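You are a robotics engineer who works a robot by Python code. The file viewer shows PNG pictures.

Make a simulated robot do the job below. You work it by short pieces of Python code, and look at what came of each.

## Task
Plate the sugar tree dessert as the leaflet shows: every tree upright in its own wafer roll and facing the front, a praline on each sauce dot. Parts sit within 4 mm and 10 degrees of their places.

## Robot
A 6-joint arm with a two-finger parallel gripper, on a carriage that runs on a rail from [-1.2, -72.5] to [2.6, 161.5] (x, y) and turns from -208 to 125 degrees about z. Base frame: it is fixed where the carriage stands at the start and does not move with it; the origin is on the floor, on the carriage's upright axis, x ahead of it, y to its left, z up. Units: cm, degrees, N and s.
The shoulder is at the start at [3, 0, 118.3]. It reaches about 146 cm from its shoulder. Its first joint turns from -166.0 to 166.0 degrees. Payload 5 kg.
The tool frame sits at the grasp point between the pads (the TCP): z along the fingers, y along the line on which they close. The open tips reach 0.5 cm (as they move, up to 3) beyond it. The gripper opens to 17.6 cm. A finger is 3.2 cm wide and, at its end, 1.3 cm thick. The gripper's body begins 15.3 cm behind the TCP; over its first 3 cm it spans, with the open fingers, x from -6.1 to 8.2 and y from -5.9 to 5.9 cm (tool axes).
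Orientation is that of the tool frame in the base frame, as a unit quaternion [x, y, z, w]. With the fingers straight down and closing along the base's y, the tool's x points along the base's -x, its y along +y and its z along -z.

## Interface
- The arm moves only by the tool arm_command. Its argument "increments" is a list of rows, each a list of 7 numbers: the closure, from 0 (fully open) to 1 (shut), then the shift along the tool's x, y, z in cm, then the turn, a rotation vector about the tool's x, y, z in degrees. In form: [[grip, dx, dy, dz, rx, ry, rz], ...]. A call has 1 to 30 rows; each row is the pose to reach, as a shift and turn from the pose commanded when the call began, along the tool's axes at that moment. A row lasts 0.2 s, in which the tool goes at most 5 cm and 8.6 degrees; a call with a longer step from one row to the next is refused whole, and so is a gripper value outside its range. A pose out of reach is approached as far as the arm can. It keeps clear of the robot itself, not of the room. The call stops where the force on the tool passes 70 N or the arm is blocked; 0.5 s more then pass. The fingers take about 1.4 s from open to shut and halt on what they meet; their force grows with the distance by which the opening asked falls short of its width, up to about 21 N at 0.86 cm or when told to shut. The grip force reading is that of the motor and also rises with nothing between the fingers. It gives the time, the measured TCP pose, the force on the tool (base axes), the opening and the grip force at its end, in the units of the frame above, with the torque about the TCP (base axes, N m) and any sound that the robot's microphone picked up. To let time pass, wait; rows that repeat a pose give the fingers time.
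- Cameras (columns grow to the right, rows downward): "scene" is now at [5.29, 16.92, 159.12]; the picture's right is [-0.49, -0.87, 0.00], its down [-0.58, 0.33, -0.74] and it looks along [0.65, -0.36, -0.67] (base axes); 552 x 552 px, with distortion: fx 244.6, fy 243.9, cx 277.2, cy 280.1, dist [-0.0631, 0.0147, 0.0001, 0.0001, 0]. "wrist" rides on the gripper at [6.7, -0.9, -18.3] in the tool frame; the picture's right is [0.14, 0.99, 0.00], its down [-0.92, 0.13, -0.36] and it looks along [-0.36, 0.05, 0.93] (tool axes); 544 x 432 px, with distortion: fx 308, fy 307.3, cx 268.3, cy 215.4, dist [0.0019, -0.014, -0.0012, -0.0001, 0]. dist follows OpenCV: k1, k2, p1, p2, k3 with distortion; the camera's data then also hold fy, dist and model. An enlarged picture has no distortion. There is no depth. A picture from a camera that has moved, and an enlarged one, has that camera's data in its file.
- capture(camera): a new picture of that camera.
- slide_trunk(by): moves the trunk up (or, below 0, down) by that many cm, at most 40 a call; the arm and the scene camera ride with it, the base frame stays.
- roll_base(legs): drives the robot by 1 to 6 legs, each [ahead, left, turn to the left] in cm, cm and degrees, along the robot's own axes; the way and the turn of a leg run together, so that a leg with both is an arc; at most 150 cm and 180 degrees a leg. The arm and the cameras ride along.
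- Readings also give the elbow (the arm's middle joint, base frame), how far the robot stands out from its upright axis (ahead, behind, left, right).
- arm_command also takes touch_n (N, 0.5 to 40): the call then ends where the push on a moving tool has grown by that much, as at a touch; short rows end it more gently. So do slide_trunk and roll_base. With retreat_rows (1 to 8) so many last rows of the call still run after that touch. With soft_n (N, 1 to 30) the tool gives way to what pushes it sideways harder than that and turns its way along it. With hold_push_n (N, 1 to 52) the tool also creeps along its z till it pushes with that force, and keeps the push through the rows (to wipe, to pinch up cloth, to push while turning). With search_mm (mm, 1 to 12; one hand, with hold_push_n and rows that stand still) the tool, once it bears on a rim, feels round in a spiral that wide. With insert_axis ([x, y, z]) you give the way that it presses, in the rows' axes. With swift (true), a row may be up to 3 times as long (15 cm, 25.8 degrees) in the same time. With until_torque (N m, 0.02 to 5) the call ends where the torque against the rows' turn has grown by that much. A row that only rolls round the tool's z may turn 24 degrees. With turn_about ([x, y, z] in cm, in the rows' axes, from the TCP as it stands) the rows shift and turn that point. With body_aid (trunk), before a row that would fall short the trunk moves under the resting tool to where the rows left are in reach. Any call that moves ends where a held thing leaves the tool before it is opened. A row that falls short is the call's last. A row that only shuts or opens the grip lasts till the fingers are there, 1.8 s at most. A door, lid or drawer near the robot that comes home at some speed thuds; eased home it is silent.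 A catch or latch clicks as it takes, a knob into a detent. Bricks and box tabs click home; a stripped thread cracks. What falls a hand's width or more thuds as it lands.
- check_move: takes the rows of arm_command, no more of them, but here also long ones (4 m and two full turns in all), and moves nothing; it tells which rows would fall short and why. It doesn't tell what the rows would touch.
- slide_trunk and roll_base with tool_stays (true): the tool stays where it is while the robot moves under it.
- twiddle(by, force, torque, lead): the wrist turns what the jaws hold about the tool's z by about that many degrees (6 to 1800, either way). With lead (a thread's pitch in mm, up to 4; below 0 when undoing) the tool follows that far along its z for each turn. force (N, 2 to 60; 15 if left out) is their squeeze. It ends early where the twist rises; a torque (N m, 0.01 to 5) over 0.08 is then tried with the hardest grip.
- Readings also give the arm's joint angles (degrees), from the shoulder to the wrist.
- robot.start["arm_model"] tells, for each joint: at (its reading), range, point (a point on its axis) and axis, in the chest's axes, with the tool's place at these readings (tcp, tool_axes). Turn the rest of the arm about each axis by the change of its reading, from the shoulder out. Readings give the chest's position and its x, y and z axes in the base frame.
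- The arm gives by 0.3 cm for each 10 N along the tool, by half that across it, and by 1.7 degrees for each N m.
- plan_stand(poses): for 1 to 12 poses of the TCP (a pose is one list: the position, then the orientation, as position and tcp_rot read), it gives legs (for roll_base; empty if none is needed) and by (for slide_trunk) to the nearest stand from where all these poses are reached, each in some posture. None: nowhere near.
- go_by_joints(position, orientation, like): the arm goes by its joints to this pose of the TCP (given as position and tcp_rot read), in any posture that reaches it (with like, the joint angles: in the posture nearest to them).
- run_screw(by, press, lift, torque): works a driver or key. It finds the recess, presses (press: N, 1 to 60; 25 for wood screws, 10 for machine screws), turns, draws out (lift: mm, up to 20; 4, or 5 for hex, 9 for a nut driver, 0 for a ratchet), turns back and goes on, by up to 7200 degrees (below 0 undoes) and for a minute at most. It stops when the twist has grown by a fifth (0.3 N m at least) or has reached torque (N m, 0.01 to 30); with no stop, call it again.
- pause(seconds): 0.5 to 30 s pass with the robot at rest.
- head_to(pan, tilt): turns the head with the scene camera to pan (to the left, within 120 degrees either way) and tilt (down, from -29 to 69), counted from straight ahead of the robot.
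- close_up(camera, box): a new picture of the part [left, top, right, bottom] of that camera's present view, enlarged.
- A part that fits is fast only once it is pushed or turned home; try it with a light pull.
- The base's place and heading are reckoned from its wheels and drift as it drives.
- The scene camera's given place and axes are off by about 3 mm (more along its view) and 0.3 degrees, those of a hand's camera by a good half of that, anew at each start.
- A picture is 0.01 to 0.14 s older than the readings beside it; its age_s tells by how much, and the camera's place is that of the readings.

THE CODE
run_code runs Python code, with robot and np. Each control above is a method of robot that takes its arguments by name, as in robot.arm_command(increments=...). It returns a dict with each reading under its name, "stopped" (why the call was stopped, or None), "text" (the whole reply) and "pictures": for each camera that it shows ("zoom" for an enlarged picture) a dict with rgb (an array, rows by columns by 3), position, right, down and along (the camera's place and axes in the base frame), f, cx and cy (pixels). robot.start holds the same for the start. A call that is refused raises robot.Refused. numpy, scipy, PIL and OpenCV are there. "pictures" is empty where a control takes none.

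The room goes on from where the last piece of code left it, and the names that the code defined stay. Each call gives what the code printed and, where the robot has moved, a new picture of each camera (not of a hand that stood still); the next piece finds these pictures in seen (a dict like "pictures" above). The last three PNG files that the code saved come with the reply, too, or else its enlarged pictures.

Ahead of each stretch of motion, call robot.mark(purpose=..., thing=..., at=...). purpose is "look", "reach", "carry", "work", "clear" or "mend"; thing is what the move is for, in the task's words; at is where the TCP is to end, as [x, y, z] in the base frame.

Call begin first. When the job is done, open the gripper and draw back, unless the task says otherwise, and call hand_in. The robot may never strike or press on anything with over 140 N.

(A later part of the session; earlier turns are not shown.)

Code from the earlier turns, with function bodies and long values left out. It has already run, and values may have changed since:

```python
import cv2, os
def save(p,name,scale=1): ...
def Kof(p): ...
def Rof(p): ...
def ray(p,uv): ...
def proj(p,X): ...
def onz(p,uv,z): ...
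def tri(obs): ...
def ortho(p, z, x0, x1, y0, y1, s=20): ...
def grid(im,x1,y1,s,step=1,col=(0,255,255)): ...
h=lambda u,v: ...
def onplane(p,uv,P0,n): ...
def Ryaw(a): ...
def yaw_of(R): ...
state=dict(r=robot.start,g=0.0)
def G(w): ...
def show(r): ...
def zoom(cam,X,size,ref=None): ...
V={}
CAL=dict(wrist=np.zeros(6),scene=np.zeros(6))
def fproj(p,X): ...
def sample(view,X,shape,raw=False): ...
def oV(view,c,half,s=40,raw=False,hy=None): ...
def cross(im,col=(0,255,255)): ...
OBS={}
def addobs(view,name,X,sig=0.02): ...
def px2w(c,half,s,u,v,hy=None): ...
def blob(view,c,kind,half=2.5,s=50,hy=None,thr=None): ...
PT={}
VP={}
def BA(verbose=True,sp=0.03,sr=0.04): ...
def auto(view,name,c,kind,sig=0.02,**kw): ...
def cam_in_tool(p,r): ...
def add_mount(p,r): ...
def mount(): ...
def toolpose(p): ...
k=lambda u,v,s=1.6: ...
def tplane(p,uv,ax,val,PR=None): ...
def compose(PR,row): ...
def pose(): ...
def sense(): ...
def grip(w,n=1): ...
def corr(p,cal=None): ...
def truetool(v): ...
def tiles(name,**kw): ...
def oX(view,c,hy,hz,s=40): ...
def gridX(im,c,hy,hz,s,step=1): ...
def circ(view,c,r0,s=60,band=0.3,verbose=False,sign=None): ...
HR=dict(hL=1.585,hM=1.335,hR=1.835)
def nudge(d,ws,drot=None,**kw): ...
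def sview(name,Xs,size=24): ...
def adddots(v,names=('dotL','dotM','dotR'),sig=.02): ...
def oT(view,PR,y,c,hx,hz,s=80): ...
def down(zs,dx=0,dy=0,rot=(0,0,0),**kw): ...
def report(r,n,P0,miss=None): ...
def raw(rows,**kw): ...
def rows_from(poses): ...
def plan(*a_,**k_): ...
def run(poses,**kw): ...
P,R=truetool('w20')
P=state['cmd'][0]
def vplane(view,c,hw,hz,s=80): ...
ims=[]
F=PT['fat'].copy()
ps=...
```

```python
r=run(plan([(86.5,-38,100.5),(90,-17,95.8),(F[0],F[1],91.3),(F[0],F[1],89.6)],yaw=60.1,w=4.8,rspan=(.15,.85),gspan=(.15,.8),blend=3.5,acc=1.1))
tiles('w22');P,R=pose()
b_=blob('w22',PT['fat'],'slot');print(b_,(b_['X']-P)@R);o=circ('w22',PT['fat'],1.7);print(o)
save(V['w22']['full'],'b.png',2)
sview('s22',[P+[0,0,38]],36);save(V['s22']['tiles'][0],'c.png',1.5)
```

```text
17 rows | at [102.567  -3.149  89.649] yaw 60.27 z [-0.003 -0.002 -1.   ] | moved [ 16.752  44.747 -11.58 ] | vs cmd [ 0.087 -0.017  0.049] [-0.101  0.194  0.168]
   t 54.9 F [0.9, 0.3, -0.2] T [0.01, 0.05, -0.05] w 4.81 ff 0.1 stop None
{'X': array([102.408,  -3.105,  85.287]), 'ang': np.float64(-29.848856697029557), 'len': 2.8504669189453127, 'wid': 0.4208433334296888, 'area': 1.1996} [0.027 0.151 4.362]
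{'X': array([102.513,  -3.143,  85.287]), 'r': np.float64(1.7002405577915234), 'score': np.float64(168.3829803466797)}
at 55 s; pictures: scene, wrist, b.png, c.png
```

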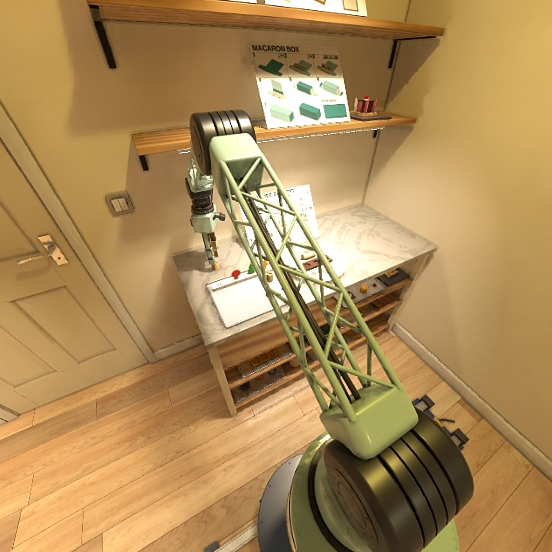

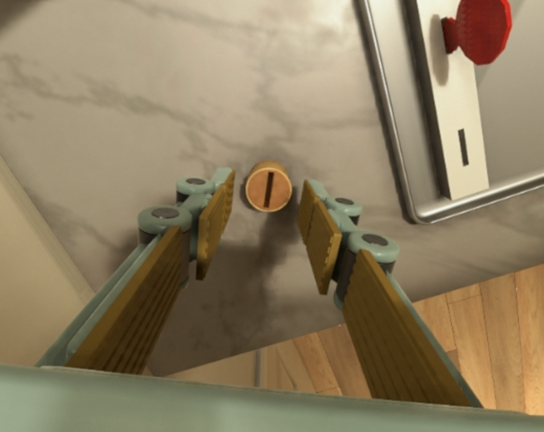

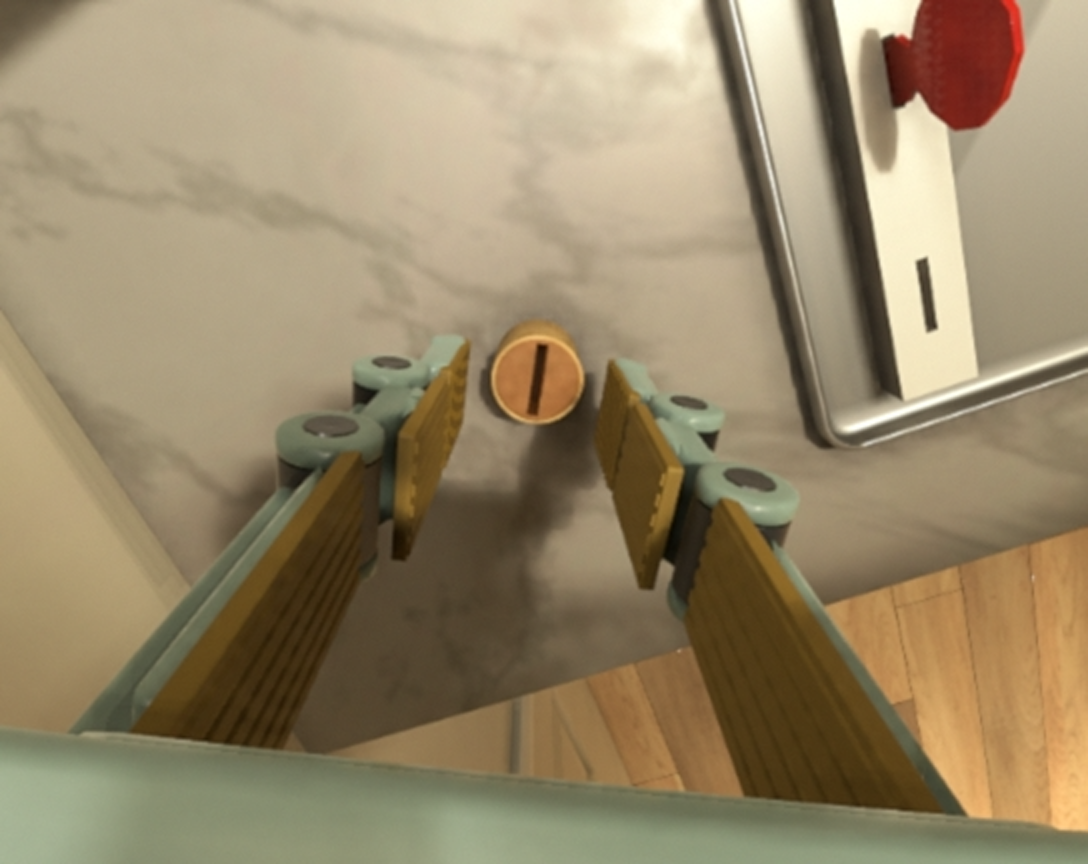

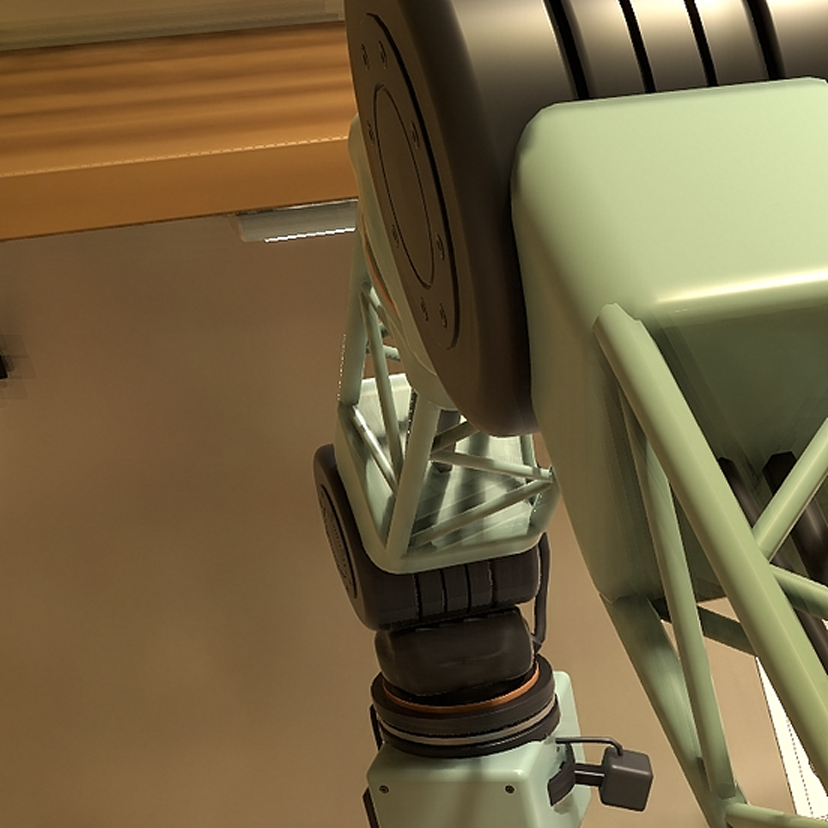

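```python
def pick(dx,dy,dz,w1,w2,rz=0):
    g0=state['g'];fr=[.2,.55,.85,1] if dz<4 else [.12,.36,.64,.88,1]
    rows=[[g0+(G(w1)-g0)*f*f,dx*min(1,2*f),dy*min(1,2*f),dz*f,0,0,rz*f] for f in fr]
    rows.append([G(w2),dx,dy,dz,0,0,rz]);return raw(rows)
r=pick(.02,.09,2.9,4.3,2.8)
tiles('w23');P,R=pose()
b_=blob('w23',PT['fat'],'slot');print(b_,(b_['X']-P)@R,yaw_of(R)-90)
save(cross(oV('w23',PT['fat'],3,100)),'a.png');save(V['w23']['full'],'b.png',2)
```

```text
5 rows | at [102.346  -3.174  86.852] yaw 60.02 z [ 0.001  0.007 -1.   ] | moved [-0.221 -0.025 -2.797] | vs cmd [-0.046 -0.069  0.152] [ 0.378 -0.044 -0.078]
   t 57.0 F [0.2, 0.0, -0.5] T [0.03, 0.02, -0.03] w 3.45 ff 12.4 stop None
{'X': array([102.407,  -2.996,  85.287]), 'ang': np.float64(-29.539941210698437), 'len': 2.858434753417969, 'wid': 0.4093149226516276, 'area': 1.17} [-0.175  0.032  1.566] -29.978634794772475
at 57 s; pictures: scene, wrist, a.png, b.png
```

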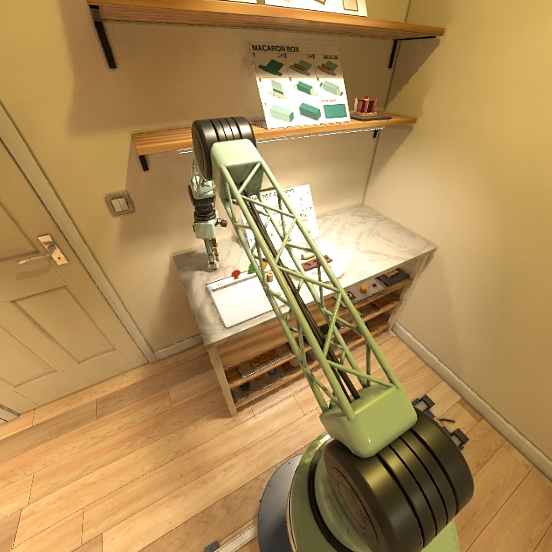

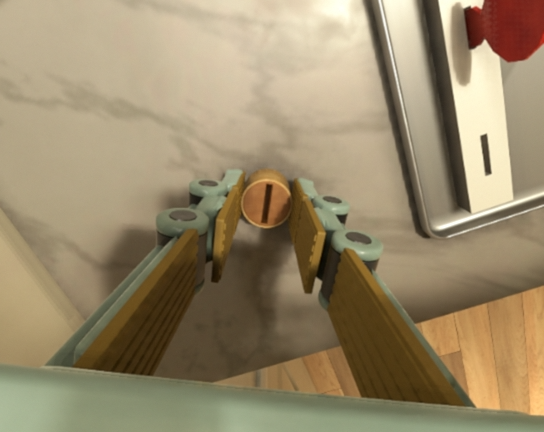

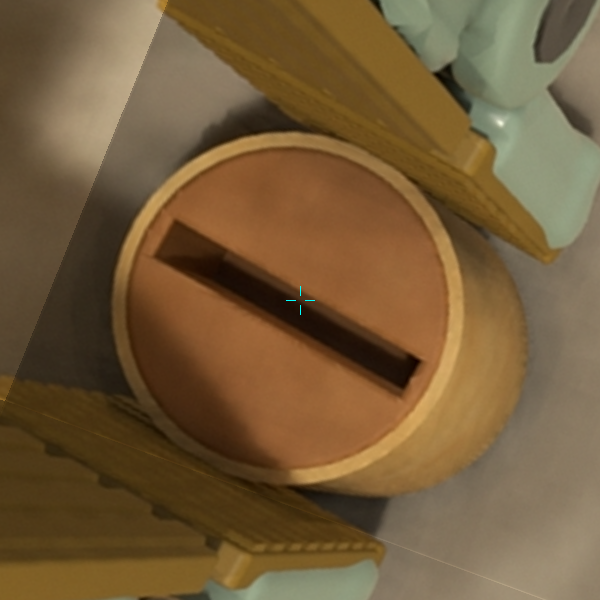

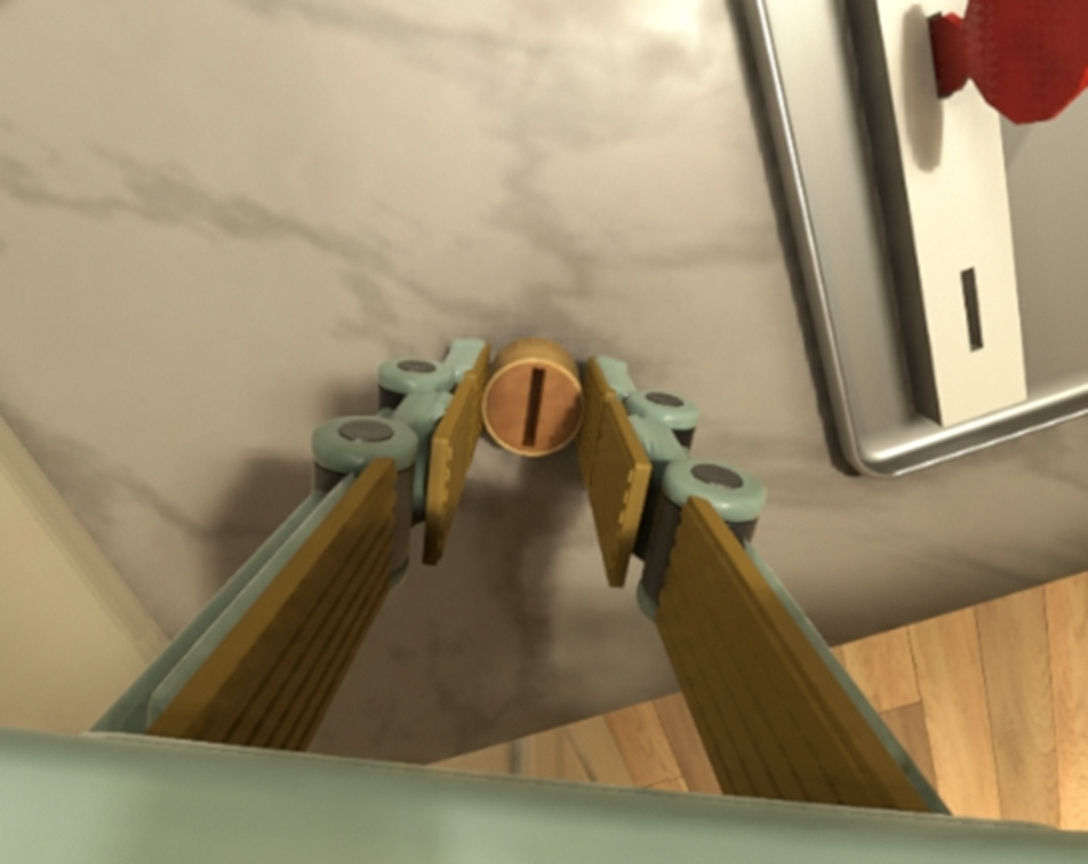

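```python
P,R=pose();RH=(px2w(PT['fat'],3,100,288.5,308.75)-P)@R;print(RH)
Rt=Ryaw(89.6);T=PT['phR']+[0,0,.8]-Rt@(RH+[0,0,3.24]);print(T)
robot.mark(purpose='carry',thing='thick wafer roll',at=list(map(float,T-[0,0,1.8])))
c0=state['cmd'][0]
r=run(plan([(c0[0],c0[1],91.5),(91,-15,97.3),(82,-30,96.5),(79.2,-42,94),(T[0],T[1],92.2),T],Rend=Rt,rspan=(.08,.65),blend=4,acc=1.1))
tiles('w24');sview('s24',[(79.4,-52,86)],18)
save(zoom('wrist',(79.4,-53,85),12),'b.png',2);save(V['s24']['tiles'][0],'c.png',1.5)
```

```text
[-0.149  0.034  1.566]
[ 79.471 -53.216  90.104]
20 rows | at [ 79.33  -53.339  90.007] yaw 89.49 z [-0.001 -0.002 -1.   ] | moved [-23.016 -50.165   3.155] | vs cmd [-0.14  -0.122 -0.098] [-0.131  0.059 -0.109]
   t 61.4 F [0.8, 0.1, -0.2] T [-0.02, 0.03, 0.03] w 3.45 ff 12.4 stop None
at 61 s; pictures: scene, wrist, b.png, c.png
```

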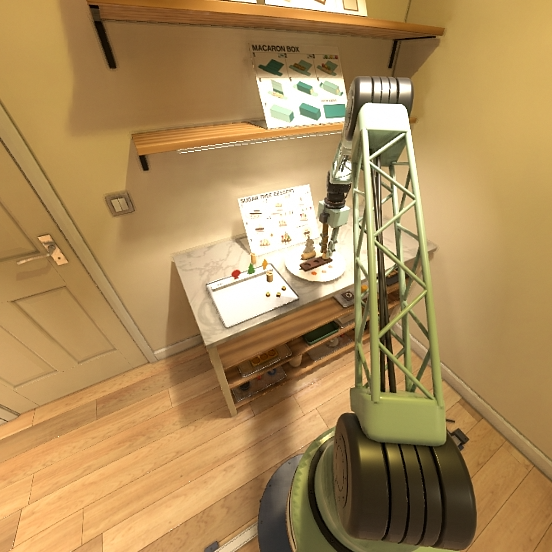

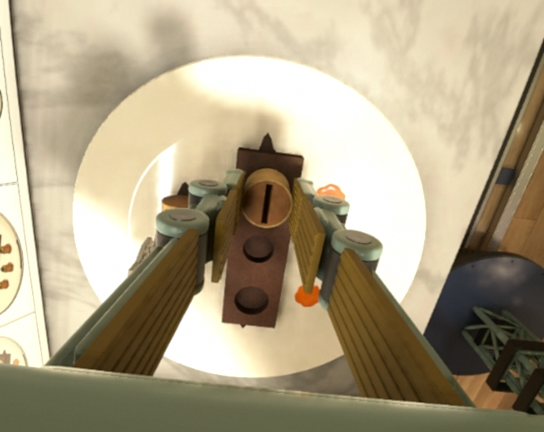

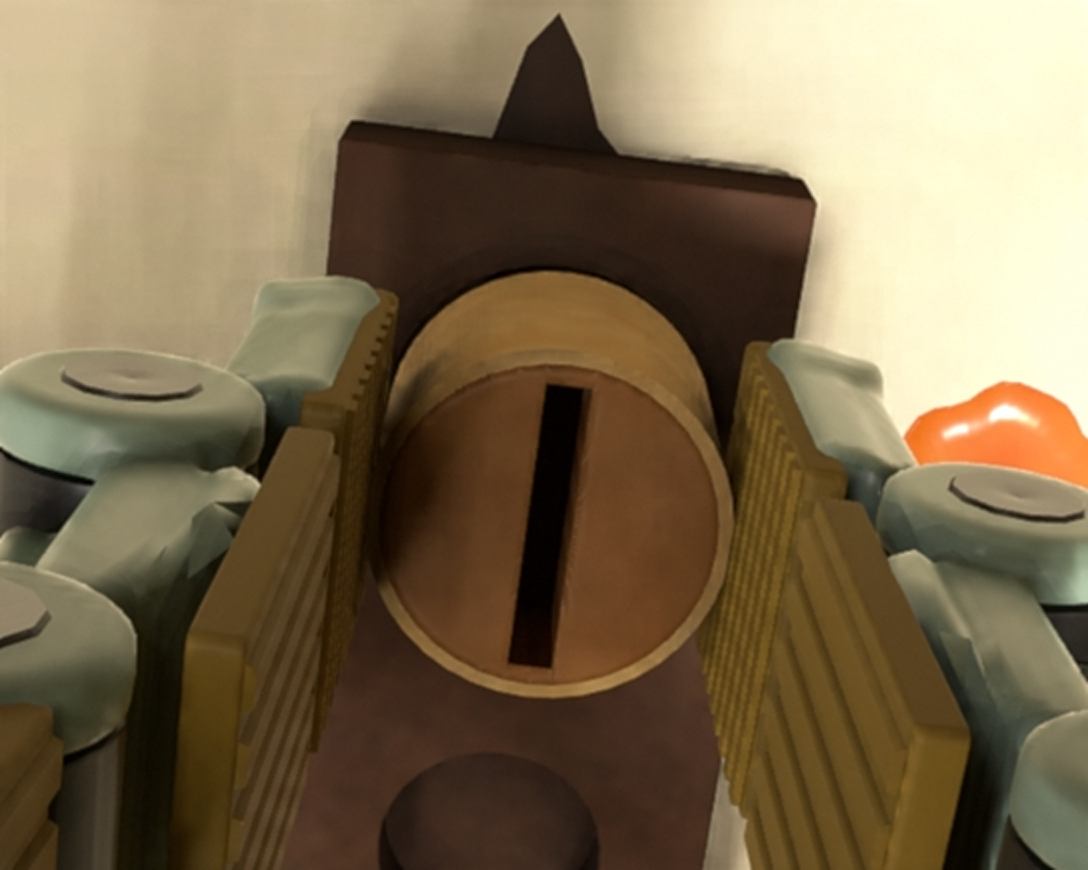

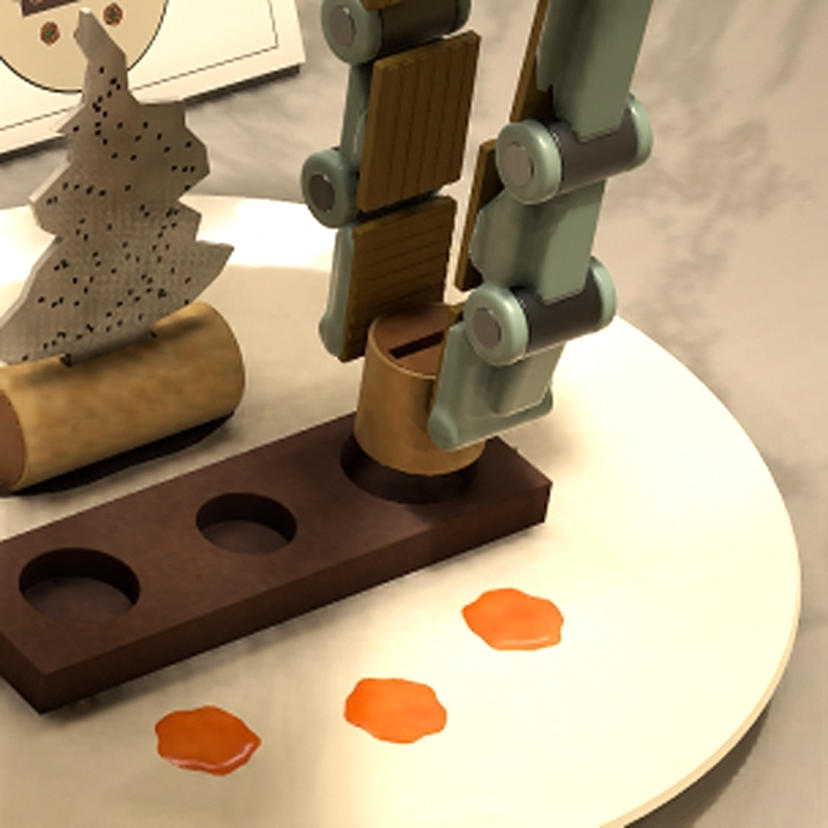

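```python
def refine(v,holes=('hL','hM','hR'),dots=(),extra=None):
    for n in holes:
        o=circ(v,PT['p'+n],HR[n],sign=1)
        if o['score']>168 and abs(o['r']-HR[n])<.03: addobs(v,'p'+n,o['X'])
        else: print('skip',v,n,o)
    if dots: adddots(v,dots,sig=.025)
refine('w24',('hL','hM'));refine('s24',('hL','hM'),('dotL','dotM','dotR'))
zr=dict(zoom('wrist',(79.4,-53,85),12),view='w24')
addobs('w24','longR',onz(corr(zr),[h(560,13)],PT['longR'][2])[0])
BA(False,sp=0.06,sr=0.06);P,R=truetool('w24');print(P,R[:,2],yaw_of(R),state['cmd'][0])
print('hole in tool',(PT['phR']-P)@R)
def ring(im,q,C,r,Rm=np.eye(3),col=(0,255,255),sc=2):
    th=np.linspace(0,2*np.pi,60)
    for u,v in fproj(q,C+r*np.c_[np.cos(th),np.sin(th),0*th]@Rm.T): cv2.circle(im,(int(round((u+.5)*sc-.5)),int(round((v+.5)*sc-.5))),1,col,-1)
def overlay(p,P,R,RH,hgt,rad,hole,hr,name,sc=2):
    im=cv2.resize(p['rgb'],None,fx=sc,fy=sc,interpolation=cv2.INTER_CUBIC);im=np.clip(255*(im/255.)**.7,0,255).astype(np.uint8);q=corr(p)
    ring(im,q,P+R@RH,rad,R,(0,255,0),sc);ring(im,q,P+R@(RH+[0,0,hgt]),rad,R,(255,0,255),sc);ring(im,q,hole,hr,sc=sc);save(im,name)
overlay(zr,P,R,RH,3.24,1.745,PT['phR'],HR['hR'],'b.png')
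zs=dict(zoom('scene',(79.4,-53,86),10),view='s24');overlay(zs,P,R,RH,3.24,1.745,PT['phR'],HR['hR'],'c.png')
```

```text
skip s24 hL {'X': array([ 79.503, -42.294,  84.467]), 'r': np.float64(1.6214022562556203), 'score': np.float64(146.28912353515625)}
skip s24 dotL 5.632000000000001
[ 79.419 -53.365  89.977] [-0.    -0.003 -1.   ] 89.4941229796362 [ 79.471 -53.216  90.104]
hole in tool [-0.313 -0.003  5.479]
at 61 s; pictures: b.png, c.png
```

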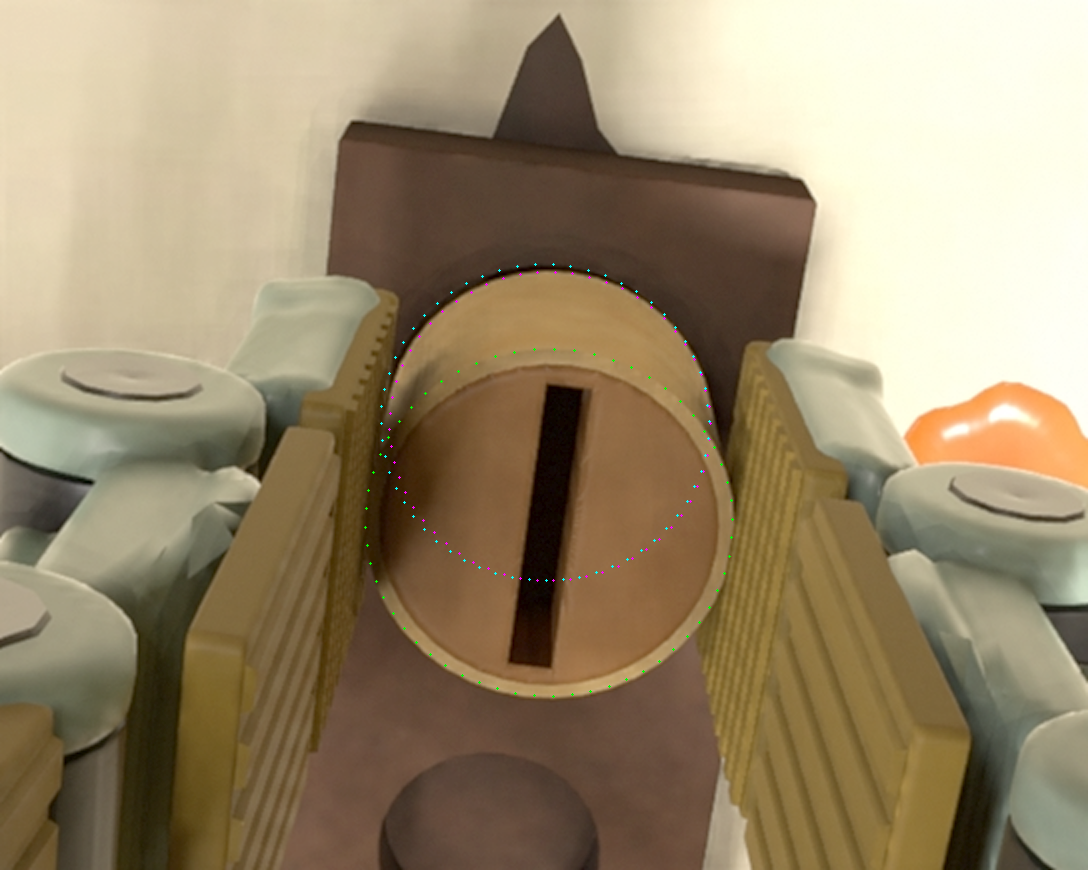

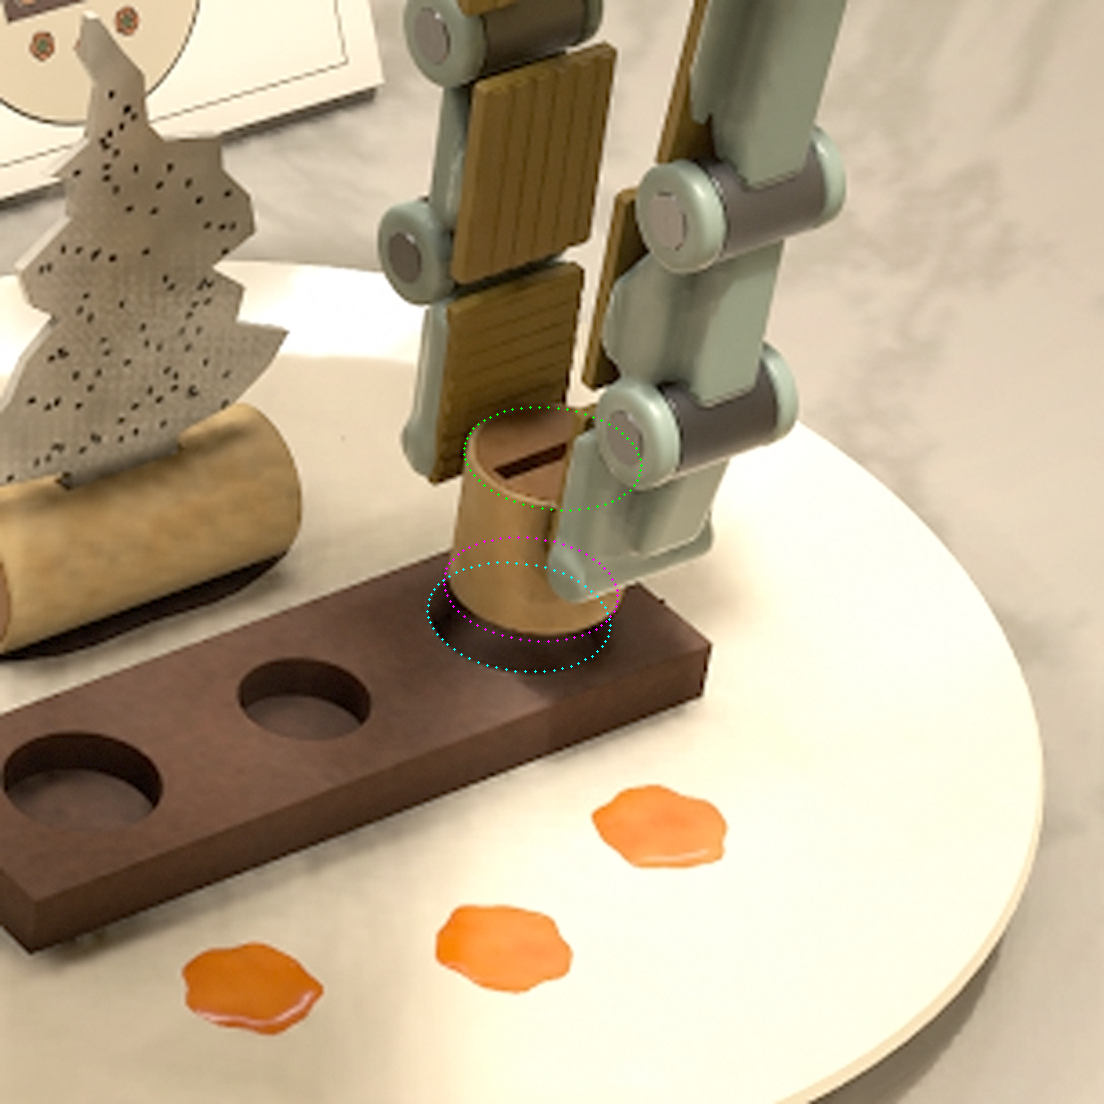

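```python
r=down([.15,.35,.55,.72,.9,1.15,1.45,1.68,1.8,1.9],dx=-.12,dy=-.02,touch_n=3)
tiles('w25');sview('s25',[(79.4,-52,86)],18)
refine('w25',('hL','hM'));BA(False,sp=0.06,sr=0.06);P,R=truetool('w25');print(P,'hole in tool',(PT['phR']-P)@R)
zr=dict(zoom('wrist',(79.4,-53,85),12),view='w25')
overlay(zr,P,R,RH,3.24,1.745,PT['phR'],HR['hR'],'b.png');save(V['s25']['tiles'][0],'c.png',1.5)
```

```text
10 rows | at [ 79.626 -53.128  88.152] yaw 89.43 z [-0.001 -0.002 -1.   ] | moved [ 0.296  0.21  -1.855] | vs cmd [ 0.135 -0.032 -0.053] [-0.109  0.062 -0.166]
   t 63.7 F [0.3, -0.5, -0.9] T [0.0, 0.01, 0.0] w 3.45 ff 12.5 stop None
[ 79.55  -53.114  88.181] hole in tool [-0.053  0.111  3.681]
at 64 s; pictures: scene, wrist, b.png, c.png
```

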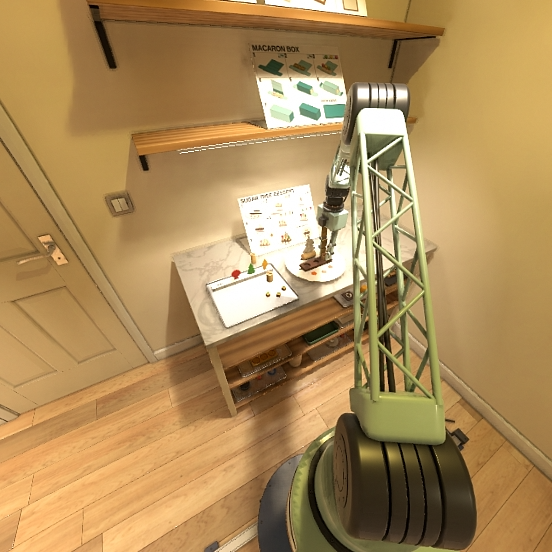

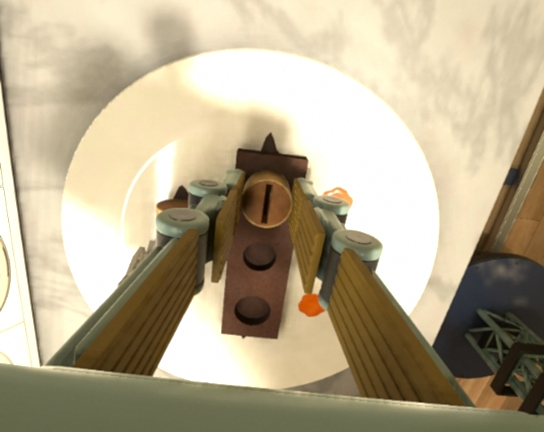

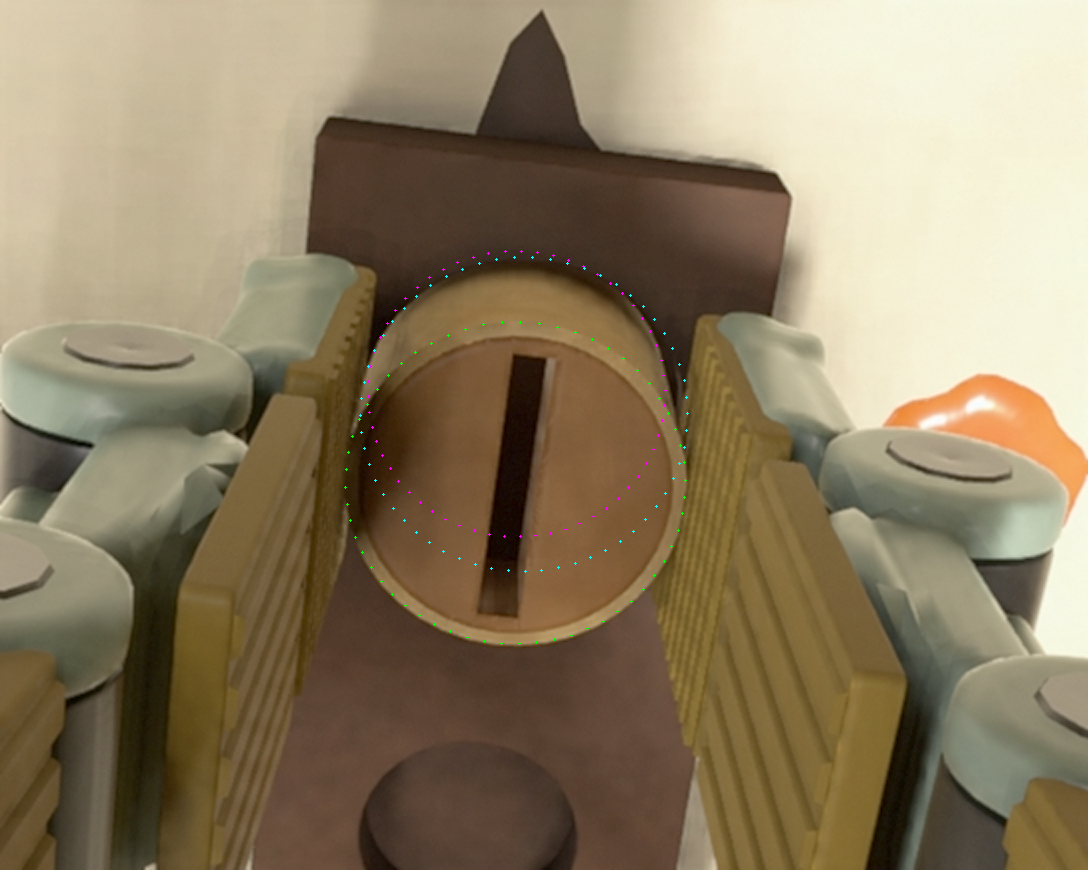

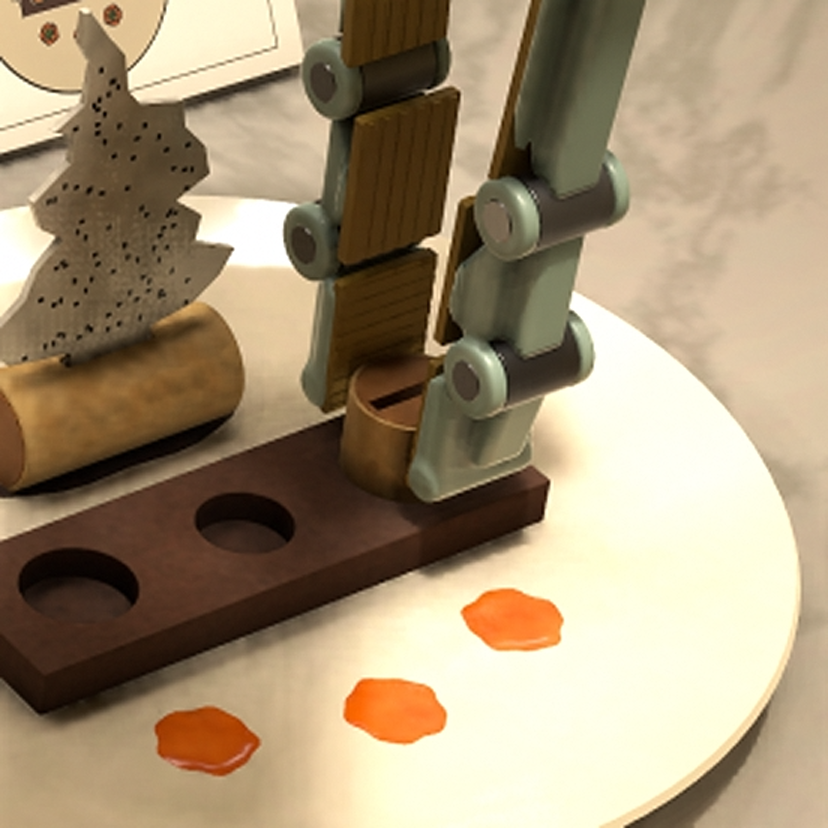

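```python
robot.mark(purpose='clear',thing='thick wafer roll',at=[79.4,-53.1,91.5])
grip(4.2);c0=state['cmd'][0]
r=run(plan([(c0[0]-.1,c0[1],91.5)],v=2.2,acc=.9))
tiles('w26');sview('s26',[(79.4,-50,86),(75,-47.6,83)],18)
def newbar(vs):
    for key in [k_ for k_ in OBS if k_[1] in ('phL','phM','phR')]:
        OBS[(key[0],'%s_%d'%(key[1],len(BARS)))]=OBS.pop(key)
    BARS.append(1)
BARS=[]
OBS.pop(('w25','phL'),None);OBS.pop(('w25','phM'),None)
newbar(0)
refine('w26',('hL','hM'),('dotL','dotM','dotR'));refine('s26',('hL','hM'),('dotL','dotM','dotR'))
auto('w26','sF',(79.5,-53.05,86.62),'slot');auto('s26','sF',(79.5,-53.05,86.62),'slot')
zr=dict(zoom('wrist',(79.4,-53,85),12),view='w26');save(zr,'b.png',2);save(V['s26']['tiles'][0],'c.png',1.5)
save(np.hstack([cross(oV('w26',PT[n],1.0,150)) for n in ('longR','shR','longL')]+[cross(oV(v,(79.5,-53.05,86.62),2,75)) for v in ('w26','s26')]),'a.png')
```

```text
grip | at [ 79.603 -53.117  88.189] yaw 89.45 | vs cmd [ 0.112 -0.021 -0.015] t 64.4 F [0.9, 0.4, -0.8] w 4.19 ff 0.0 stop None
4 rows | at [ 79.499 -53.032  91.606] yaw 89.52 z [ 0.001 -0.003 -1.   ] | moved [-0.104  0.085  3.417] | vs cmd [0.108 0.064 0.106] [-0.16  -0.073 -0.08 ]
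   t 65.7 F [-0.3, -0.3, 0.5] T [0.0, 0.02, 0.0] w 4.19 ff 0.1 stop None
skip w26 dotL 3.7492
skip w26 dotM None
skip w26 dotR 3.0551999999999997
skip s26 hL {'X': array([ 79.484, -42.262,  84.467]), 'r': np.float64(1.6306010002591473), 'score': np.float64(143.69021606445312)}
skip s26 dotL 5.6372
w26 sF [ 79.675 -52.948  86.62 ] ang 0.2 len 2.86 wid 0.40 area 1.15
s26 sF [ 79.795 -52.856  86.62 ] ang 1.2 len 2.22 wid 0.41 area 0.90
at 66 s; pictures: scene, wrist, b.png, c.png, a.png
```

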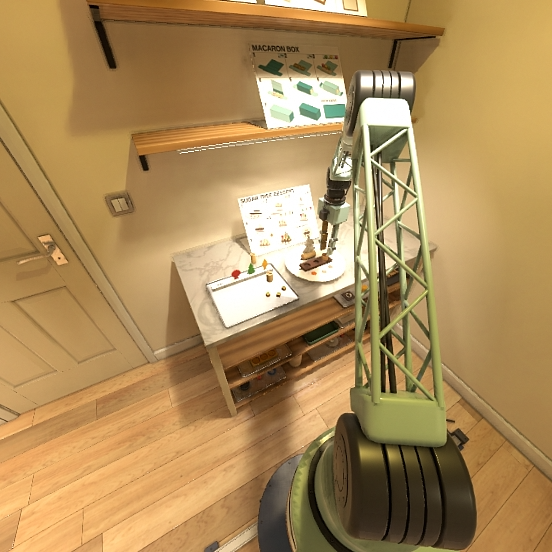

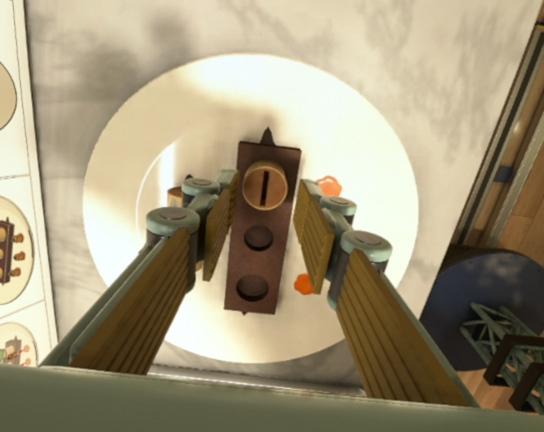

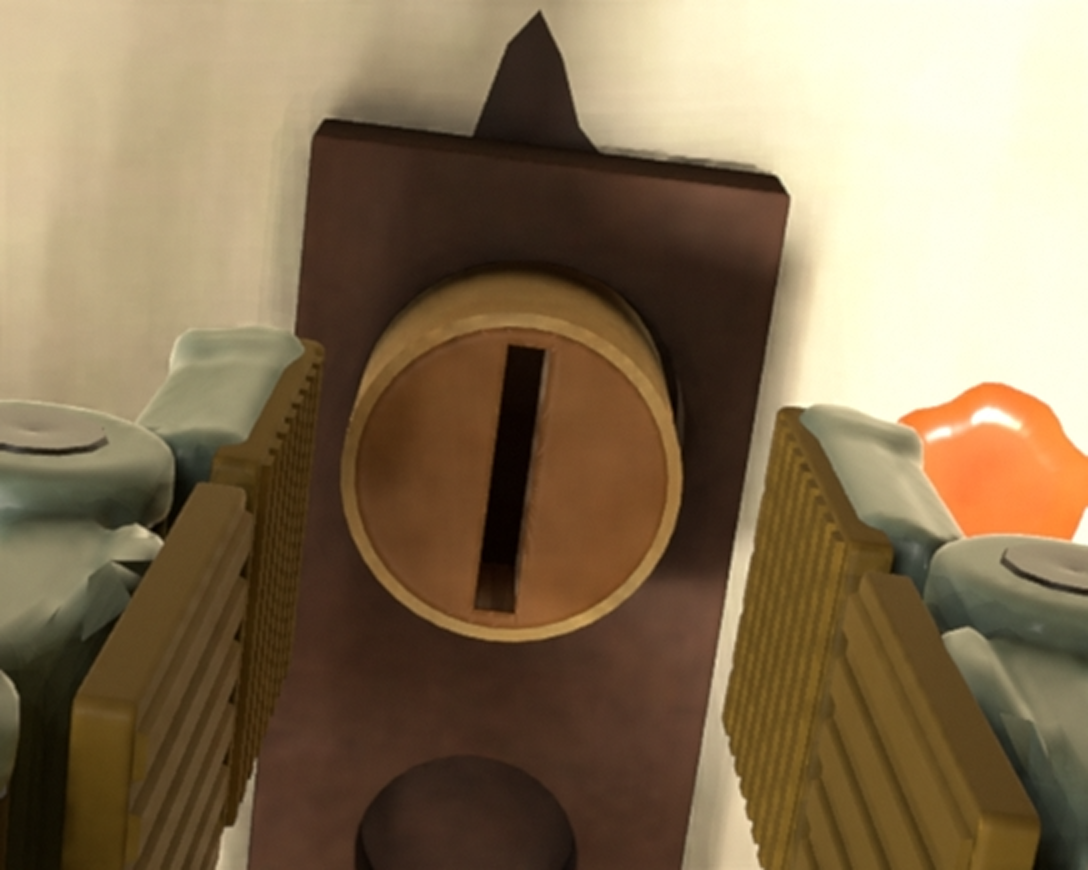

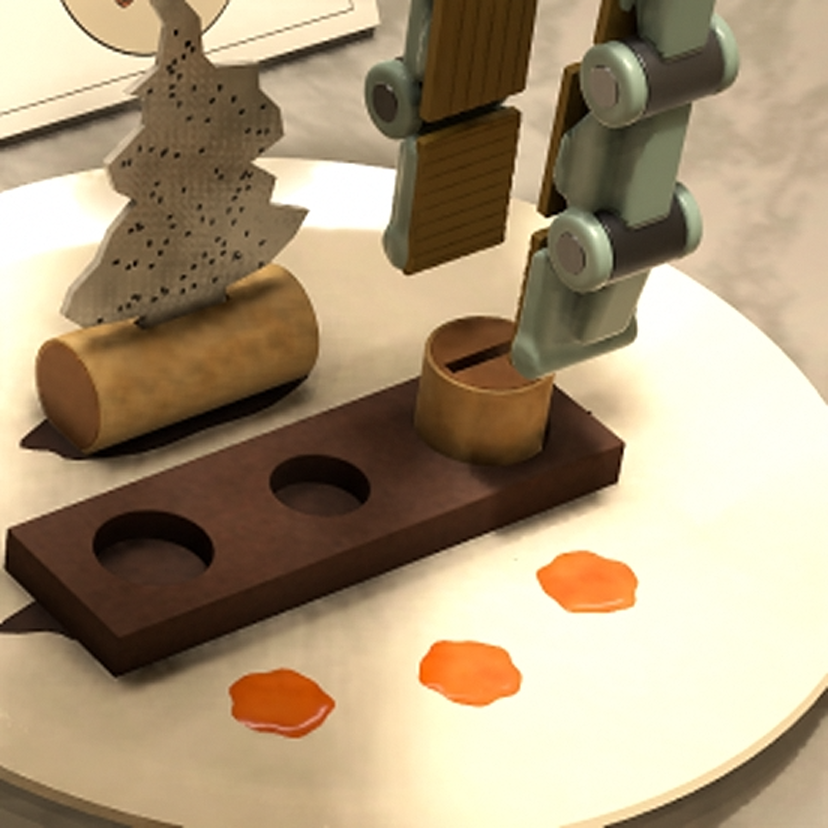

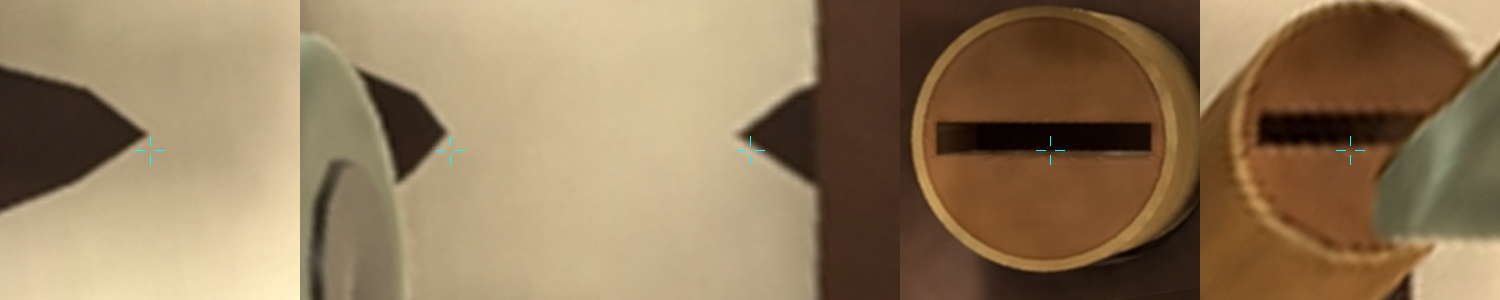

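```python
addobs('w26','longR',px2w(PT['longR'],1,150,148,133));addobs('w26','shR',px2w(PT['shR'],1,150,147,131));addobs('w26','longL',px2w(PT['longL'],1,150,136,134))
addobs('s26','sF',np.array([79.795,-51.82-1.43,86.62]),.03)
PT['phR']=PT['phR'].copy()
BA(False,sp=0.06,sr=0.06)
print({n:PT[n] for n in ('sF','phL','phM','phM_0','long','fat')},VP['s26'],VP['w26'],CAL)
def resid(name):
    for (v,n),(d,s) in OBS.items():
        if n==name:
            q=corr(V[v]['full']);e=(PT[n]-q['position'])@Rof(q);print('  ',v,e-d*(e@d))
resid('sF');resid('phM');resid('dotM')
```

```text
{'sF': array([ 79.572, -53.036,  86.839]), 'phL': array([ 79.424, -42.274,  84.467]), 'phM': array([ 79.467, -47.656,  84.494]), 'phM_0': array([ 79.428, -47.664,  84.488]), 'long': array([ 79.534, -47.556,  83.109]), 'fat': array([102.475,  -3.129,  85.274])} [-0.001  0.004 -0.005  0.003 -0.    -0.   ] [ 0.014  0.041  0.004  0.086 -0.008  0.045] {'wrist': array([0.084, 0.048, 0.068, 0.124, 0.021, 0.076]), 'scene': array([-0.089,  0.363,  0.049, -0.001, -0.18 ,  0.214])}
   w26 [ 0.004 -0.003 -0.   ]
   s26 [-0.01  -0.004  0.002]
   w26 [-0.002  0.001 -0.   ]
   s26 [ 0.002  0.001 -0.   ]
   s0 [-0.014 -0.015  0.002]
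   w0 [-0.    -0.006  0.001]
   w5 [-0.001  0.01   0.001]
   w6 [-0.019 -0.015  0.011]
   w7 [-0.001  0.001  0.001]
   s7 [ 0.007  0.001 -0.001]
   w11 [ 0.009 -0.001 -0.004]
   s11 [ 0.001  0.003 -0.   ]
   w13 [ 0.003  0.004 -0.   ]
   s13 [-0.001  0.004  0.   ]
   s18 [-0.008 -0.006  0.001]
   w19 [ 0.005 -0.004 -0.003]
   w20 [-0.002  0.005  0.001]
   s20 [-0.003 -0.001  0.   ]
   w21 [ 0.006  0.001 -0.002]
   s21 [ 0.002 -0.002 -0.   ]
   s24 [ 0.004 -0.003 -0.001]
   s26 [ 0.005 -0.001 -0.001]
at 66 s; pictures: none, as the robot has not moved
```

```python
F=PT['thin'].copy()
robot.mark(purpose='reach',thing='thin wafer roll',at=[float(F[0]),float(F[1]),88.6])
r=run(plan([(79.3,-38,94.5),(87,-27,96.3),(F[0],F[1],94.2),(F[0],F[1],91.9)],yaw=40.3,w=3.9,rspan=(.33,.9),blend=4,acc=1.1))
tiles('w27');P,R=pose()
b_=blob('w27',PT['thin'],'slot');print(b_,(b_['X']-P)@R,yaw_of(R)-90)
save(V['w27']['full'],'b.png',2);save(cross(oV('w27',PT['thin'],3,100)),'a.png')
```

```text
15 rows | at [ 96.655 -21.471  92.033] yaw 40.15 z [-0.002 -0.002 -1.   ] | moved [17.155 31.561  0.427] | vs cmd [-0.11   0.002  0.133] [-0.14   0.122 -0.15 ]
   t 69.1 F [-0.1, 0.6, -0.6] T [-0.01, -0.05, -0.01] w 3.99 ff 0.0 stop None
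{'X': array([ 96.778, -21.316,  87.587]), 'ang': np.float64(-50.772216824563564), 'len': 1.8487237548828126, 'wid': 0.3719322576907039, 'area': 0.6876000000000001} [-0.209  0.042  4.445] -49.850025609068176
at 69 s; pictures: scene, wrist, b.png, a.png
```

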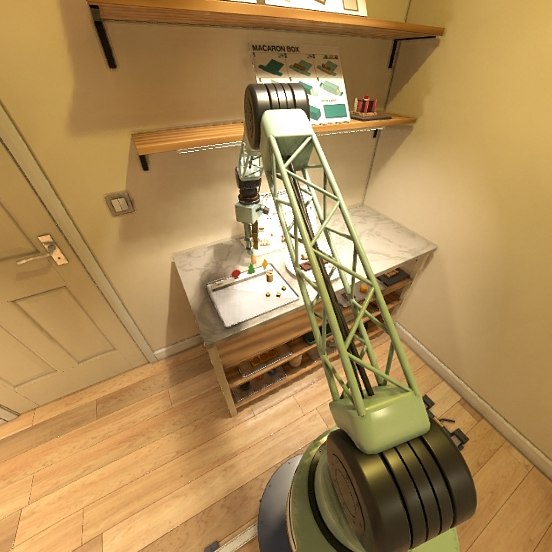

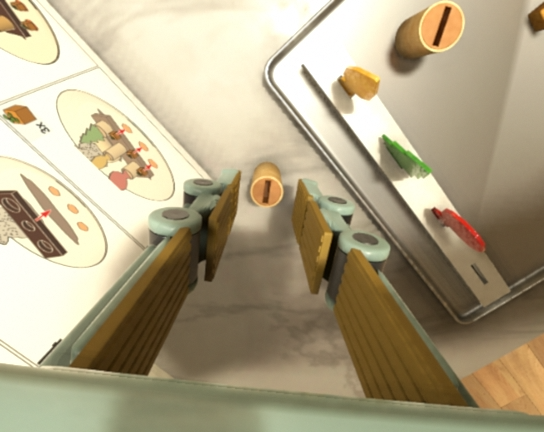

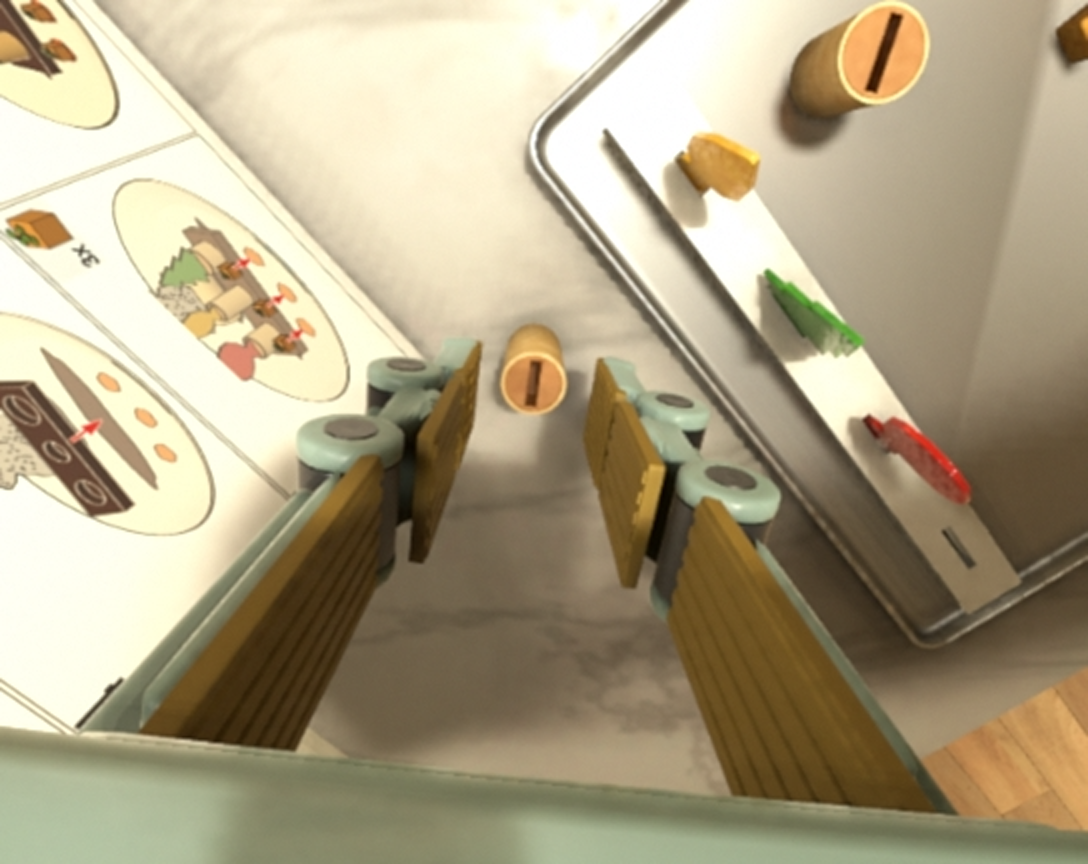

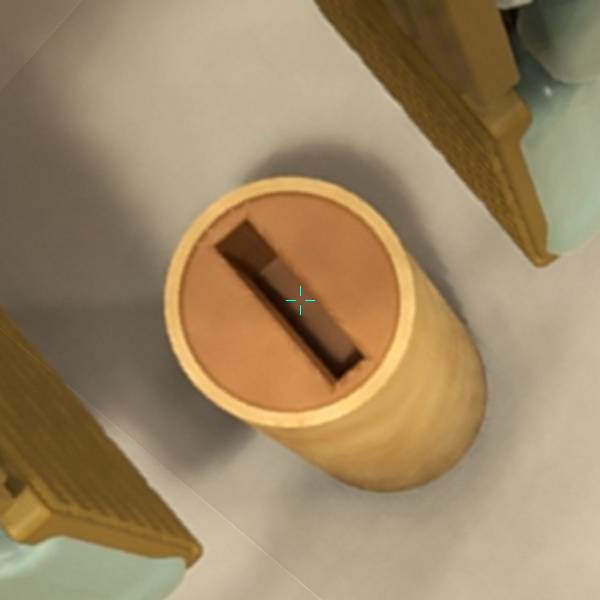

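```python
addobs('w27','thin',px2w(PT['thin'],3,100,289.5,302));auto('w27','mid',PT['mid'],'slot')
r=pick(-.07,.01,3.4,3.3,1.85)
tiles('w28');P,R=pose()
def topcirc(v,c,r0):
    o=circ(v,c,r0,sign=1,band=.35);return o
o=circ('w28',PT['thin'],1.11,sign=1);print(o,(o['X']-P)@R)
b_=blob('w28',PT['thin'],'slot');print(b_,(b_['X']-P)@R,yaw_of(R)-90)
print(blob('w28',PT['mid'],'slot'),PT['mid'])
save(cross(oV('w28',PT['thin'],3,100)),'a.png')
```

```text
w27 mid [ 80.58  -21.905  86.785] ang -53.5 len 2.37 wid 0.43 area 1.02
5 rows | at [ 96.749 -21.35   88.726] yaw 40.23 z [-0.002 -0.002 -1.   ] | moved [ 0.095  0.121 -3.306] | vs cmd [-0.062  0.07   0.226] [-0.095  0.119 -0.069]
   t 71.1 F [0.2, -0.1, 0.7] T [0.02, -0.03, -0.02] w 2.54 ff 12.2 stop None
{'X': array([ 96.767, -21.28 ,  87.587]), 'r': np.float64(1.112140358813802), 'score': np.float64(175.3408966064453)} [-0.062  0.042  1.14 ]
{'X': array([ 96.865, -21.174,  87.587]), 'ang': np.float64(-51.132744731979784), 'len': 1.8443850708007812, 'wid': 0.2819367865378732, 'area': 0.52} [-0.206  0.06   1.139] -49.76904924849656
None [ 80.653 -22.021  86.785]
at 71 s; pictures: scene, wrist, a.png
```

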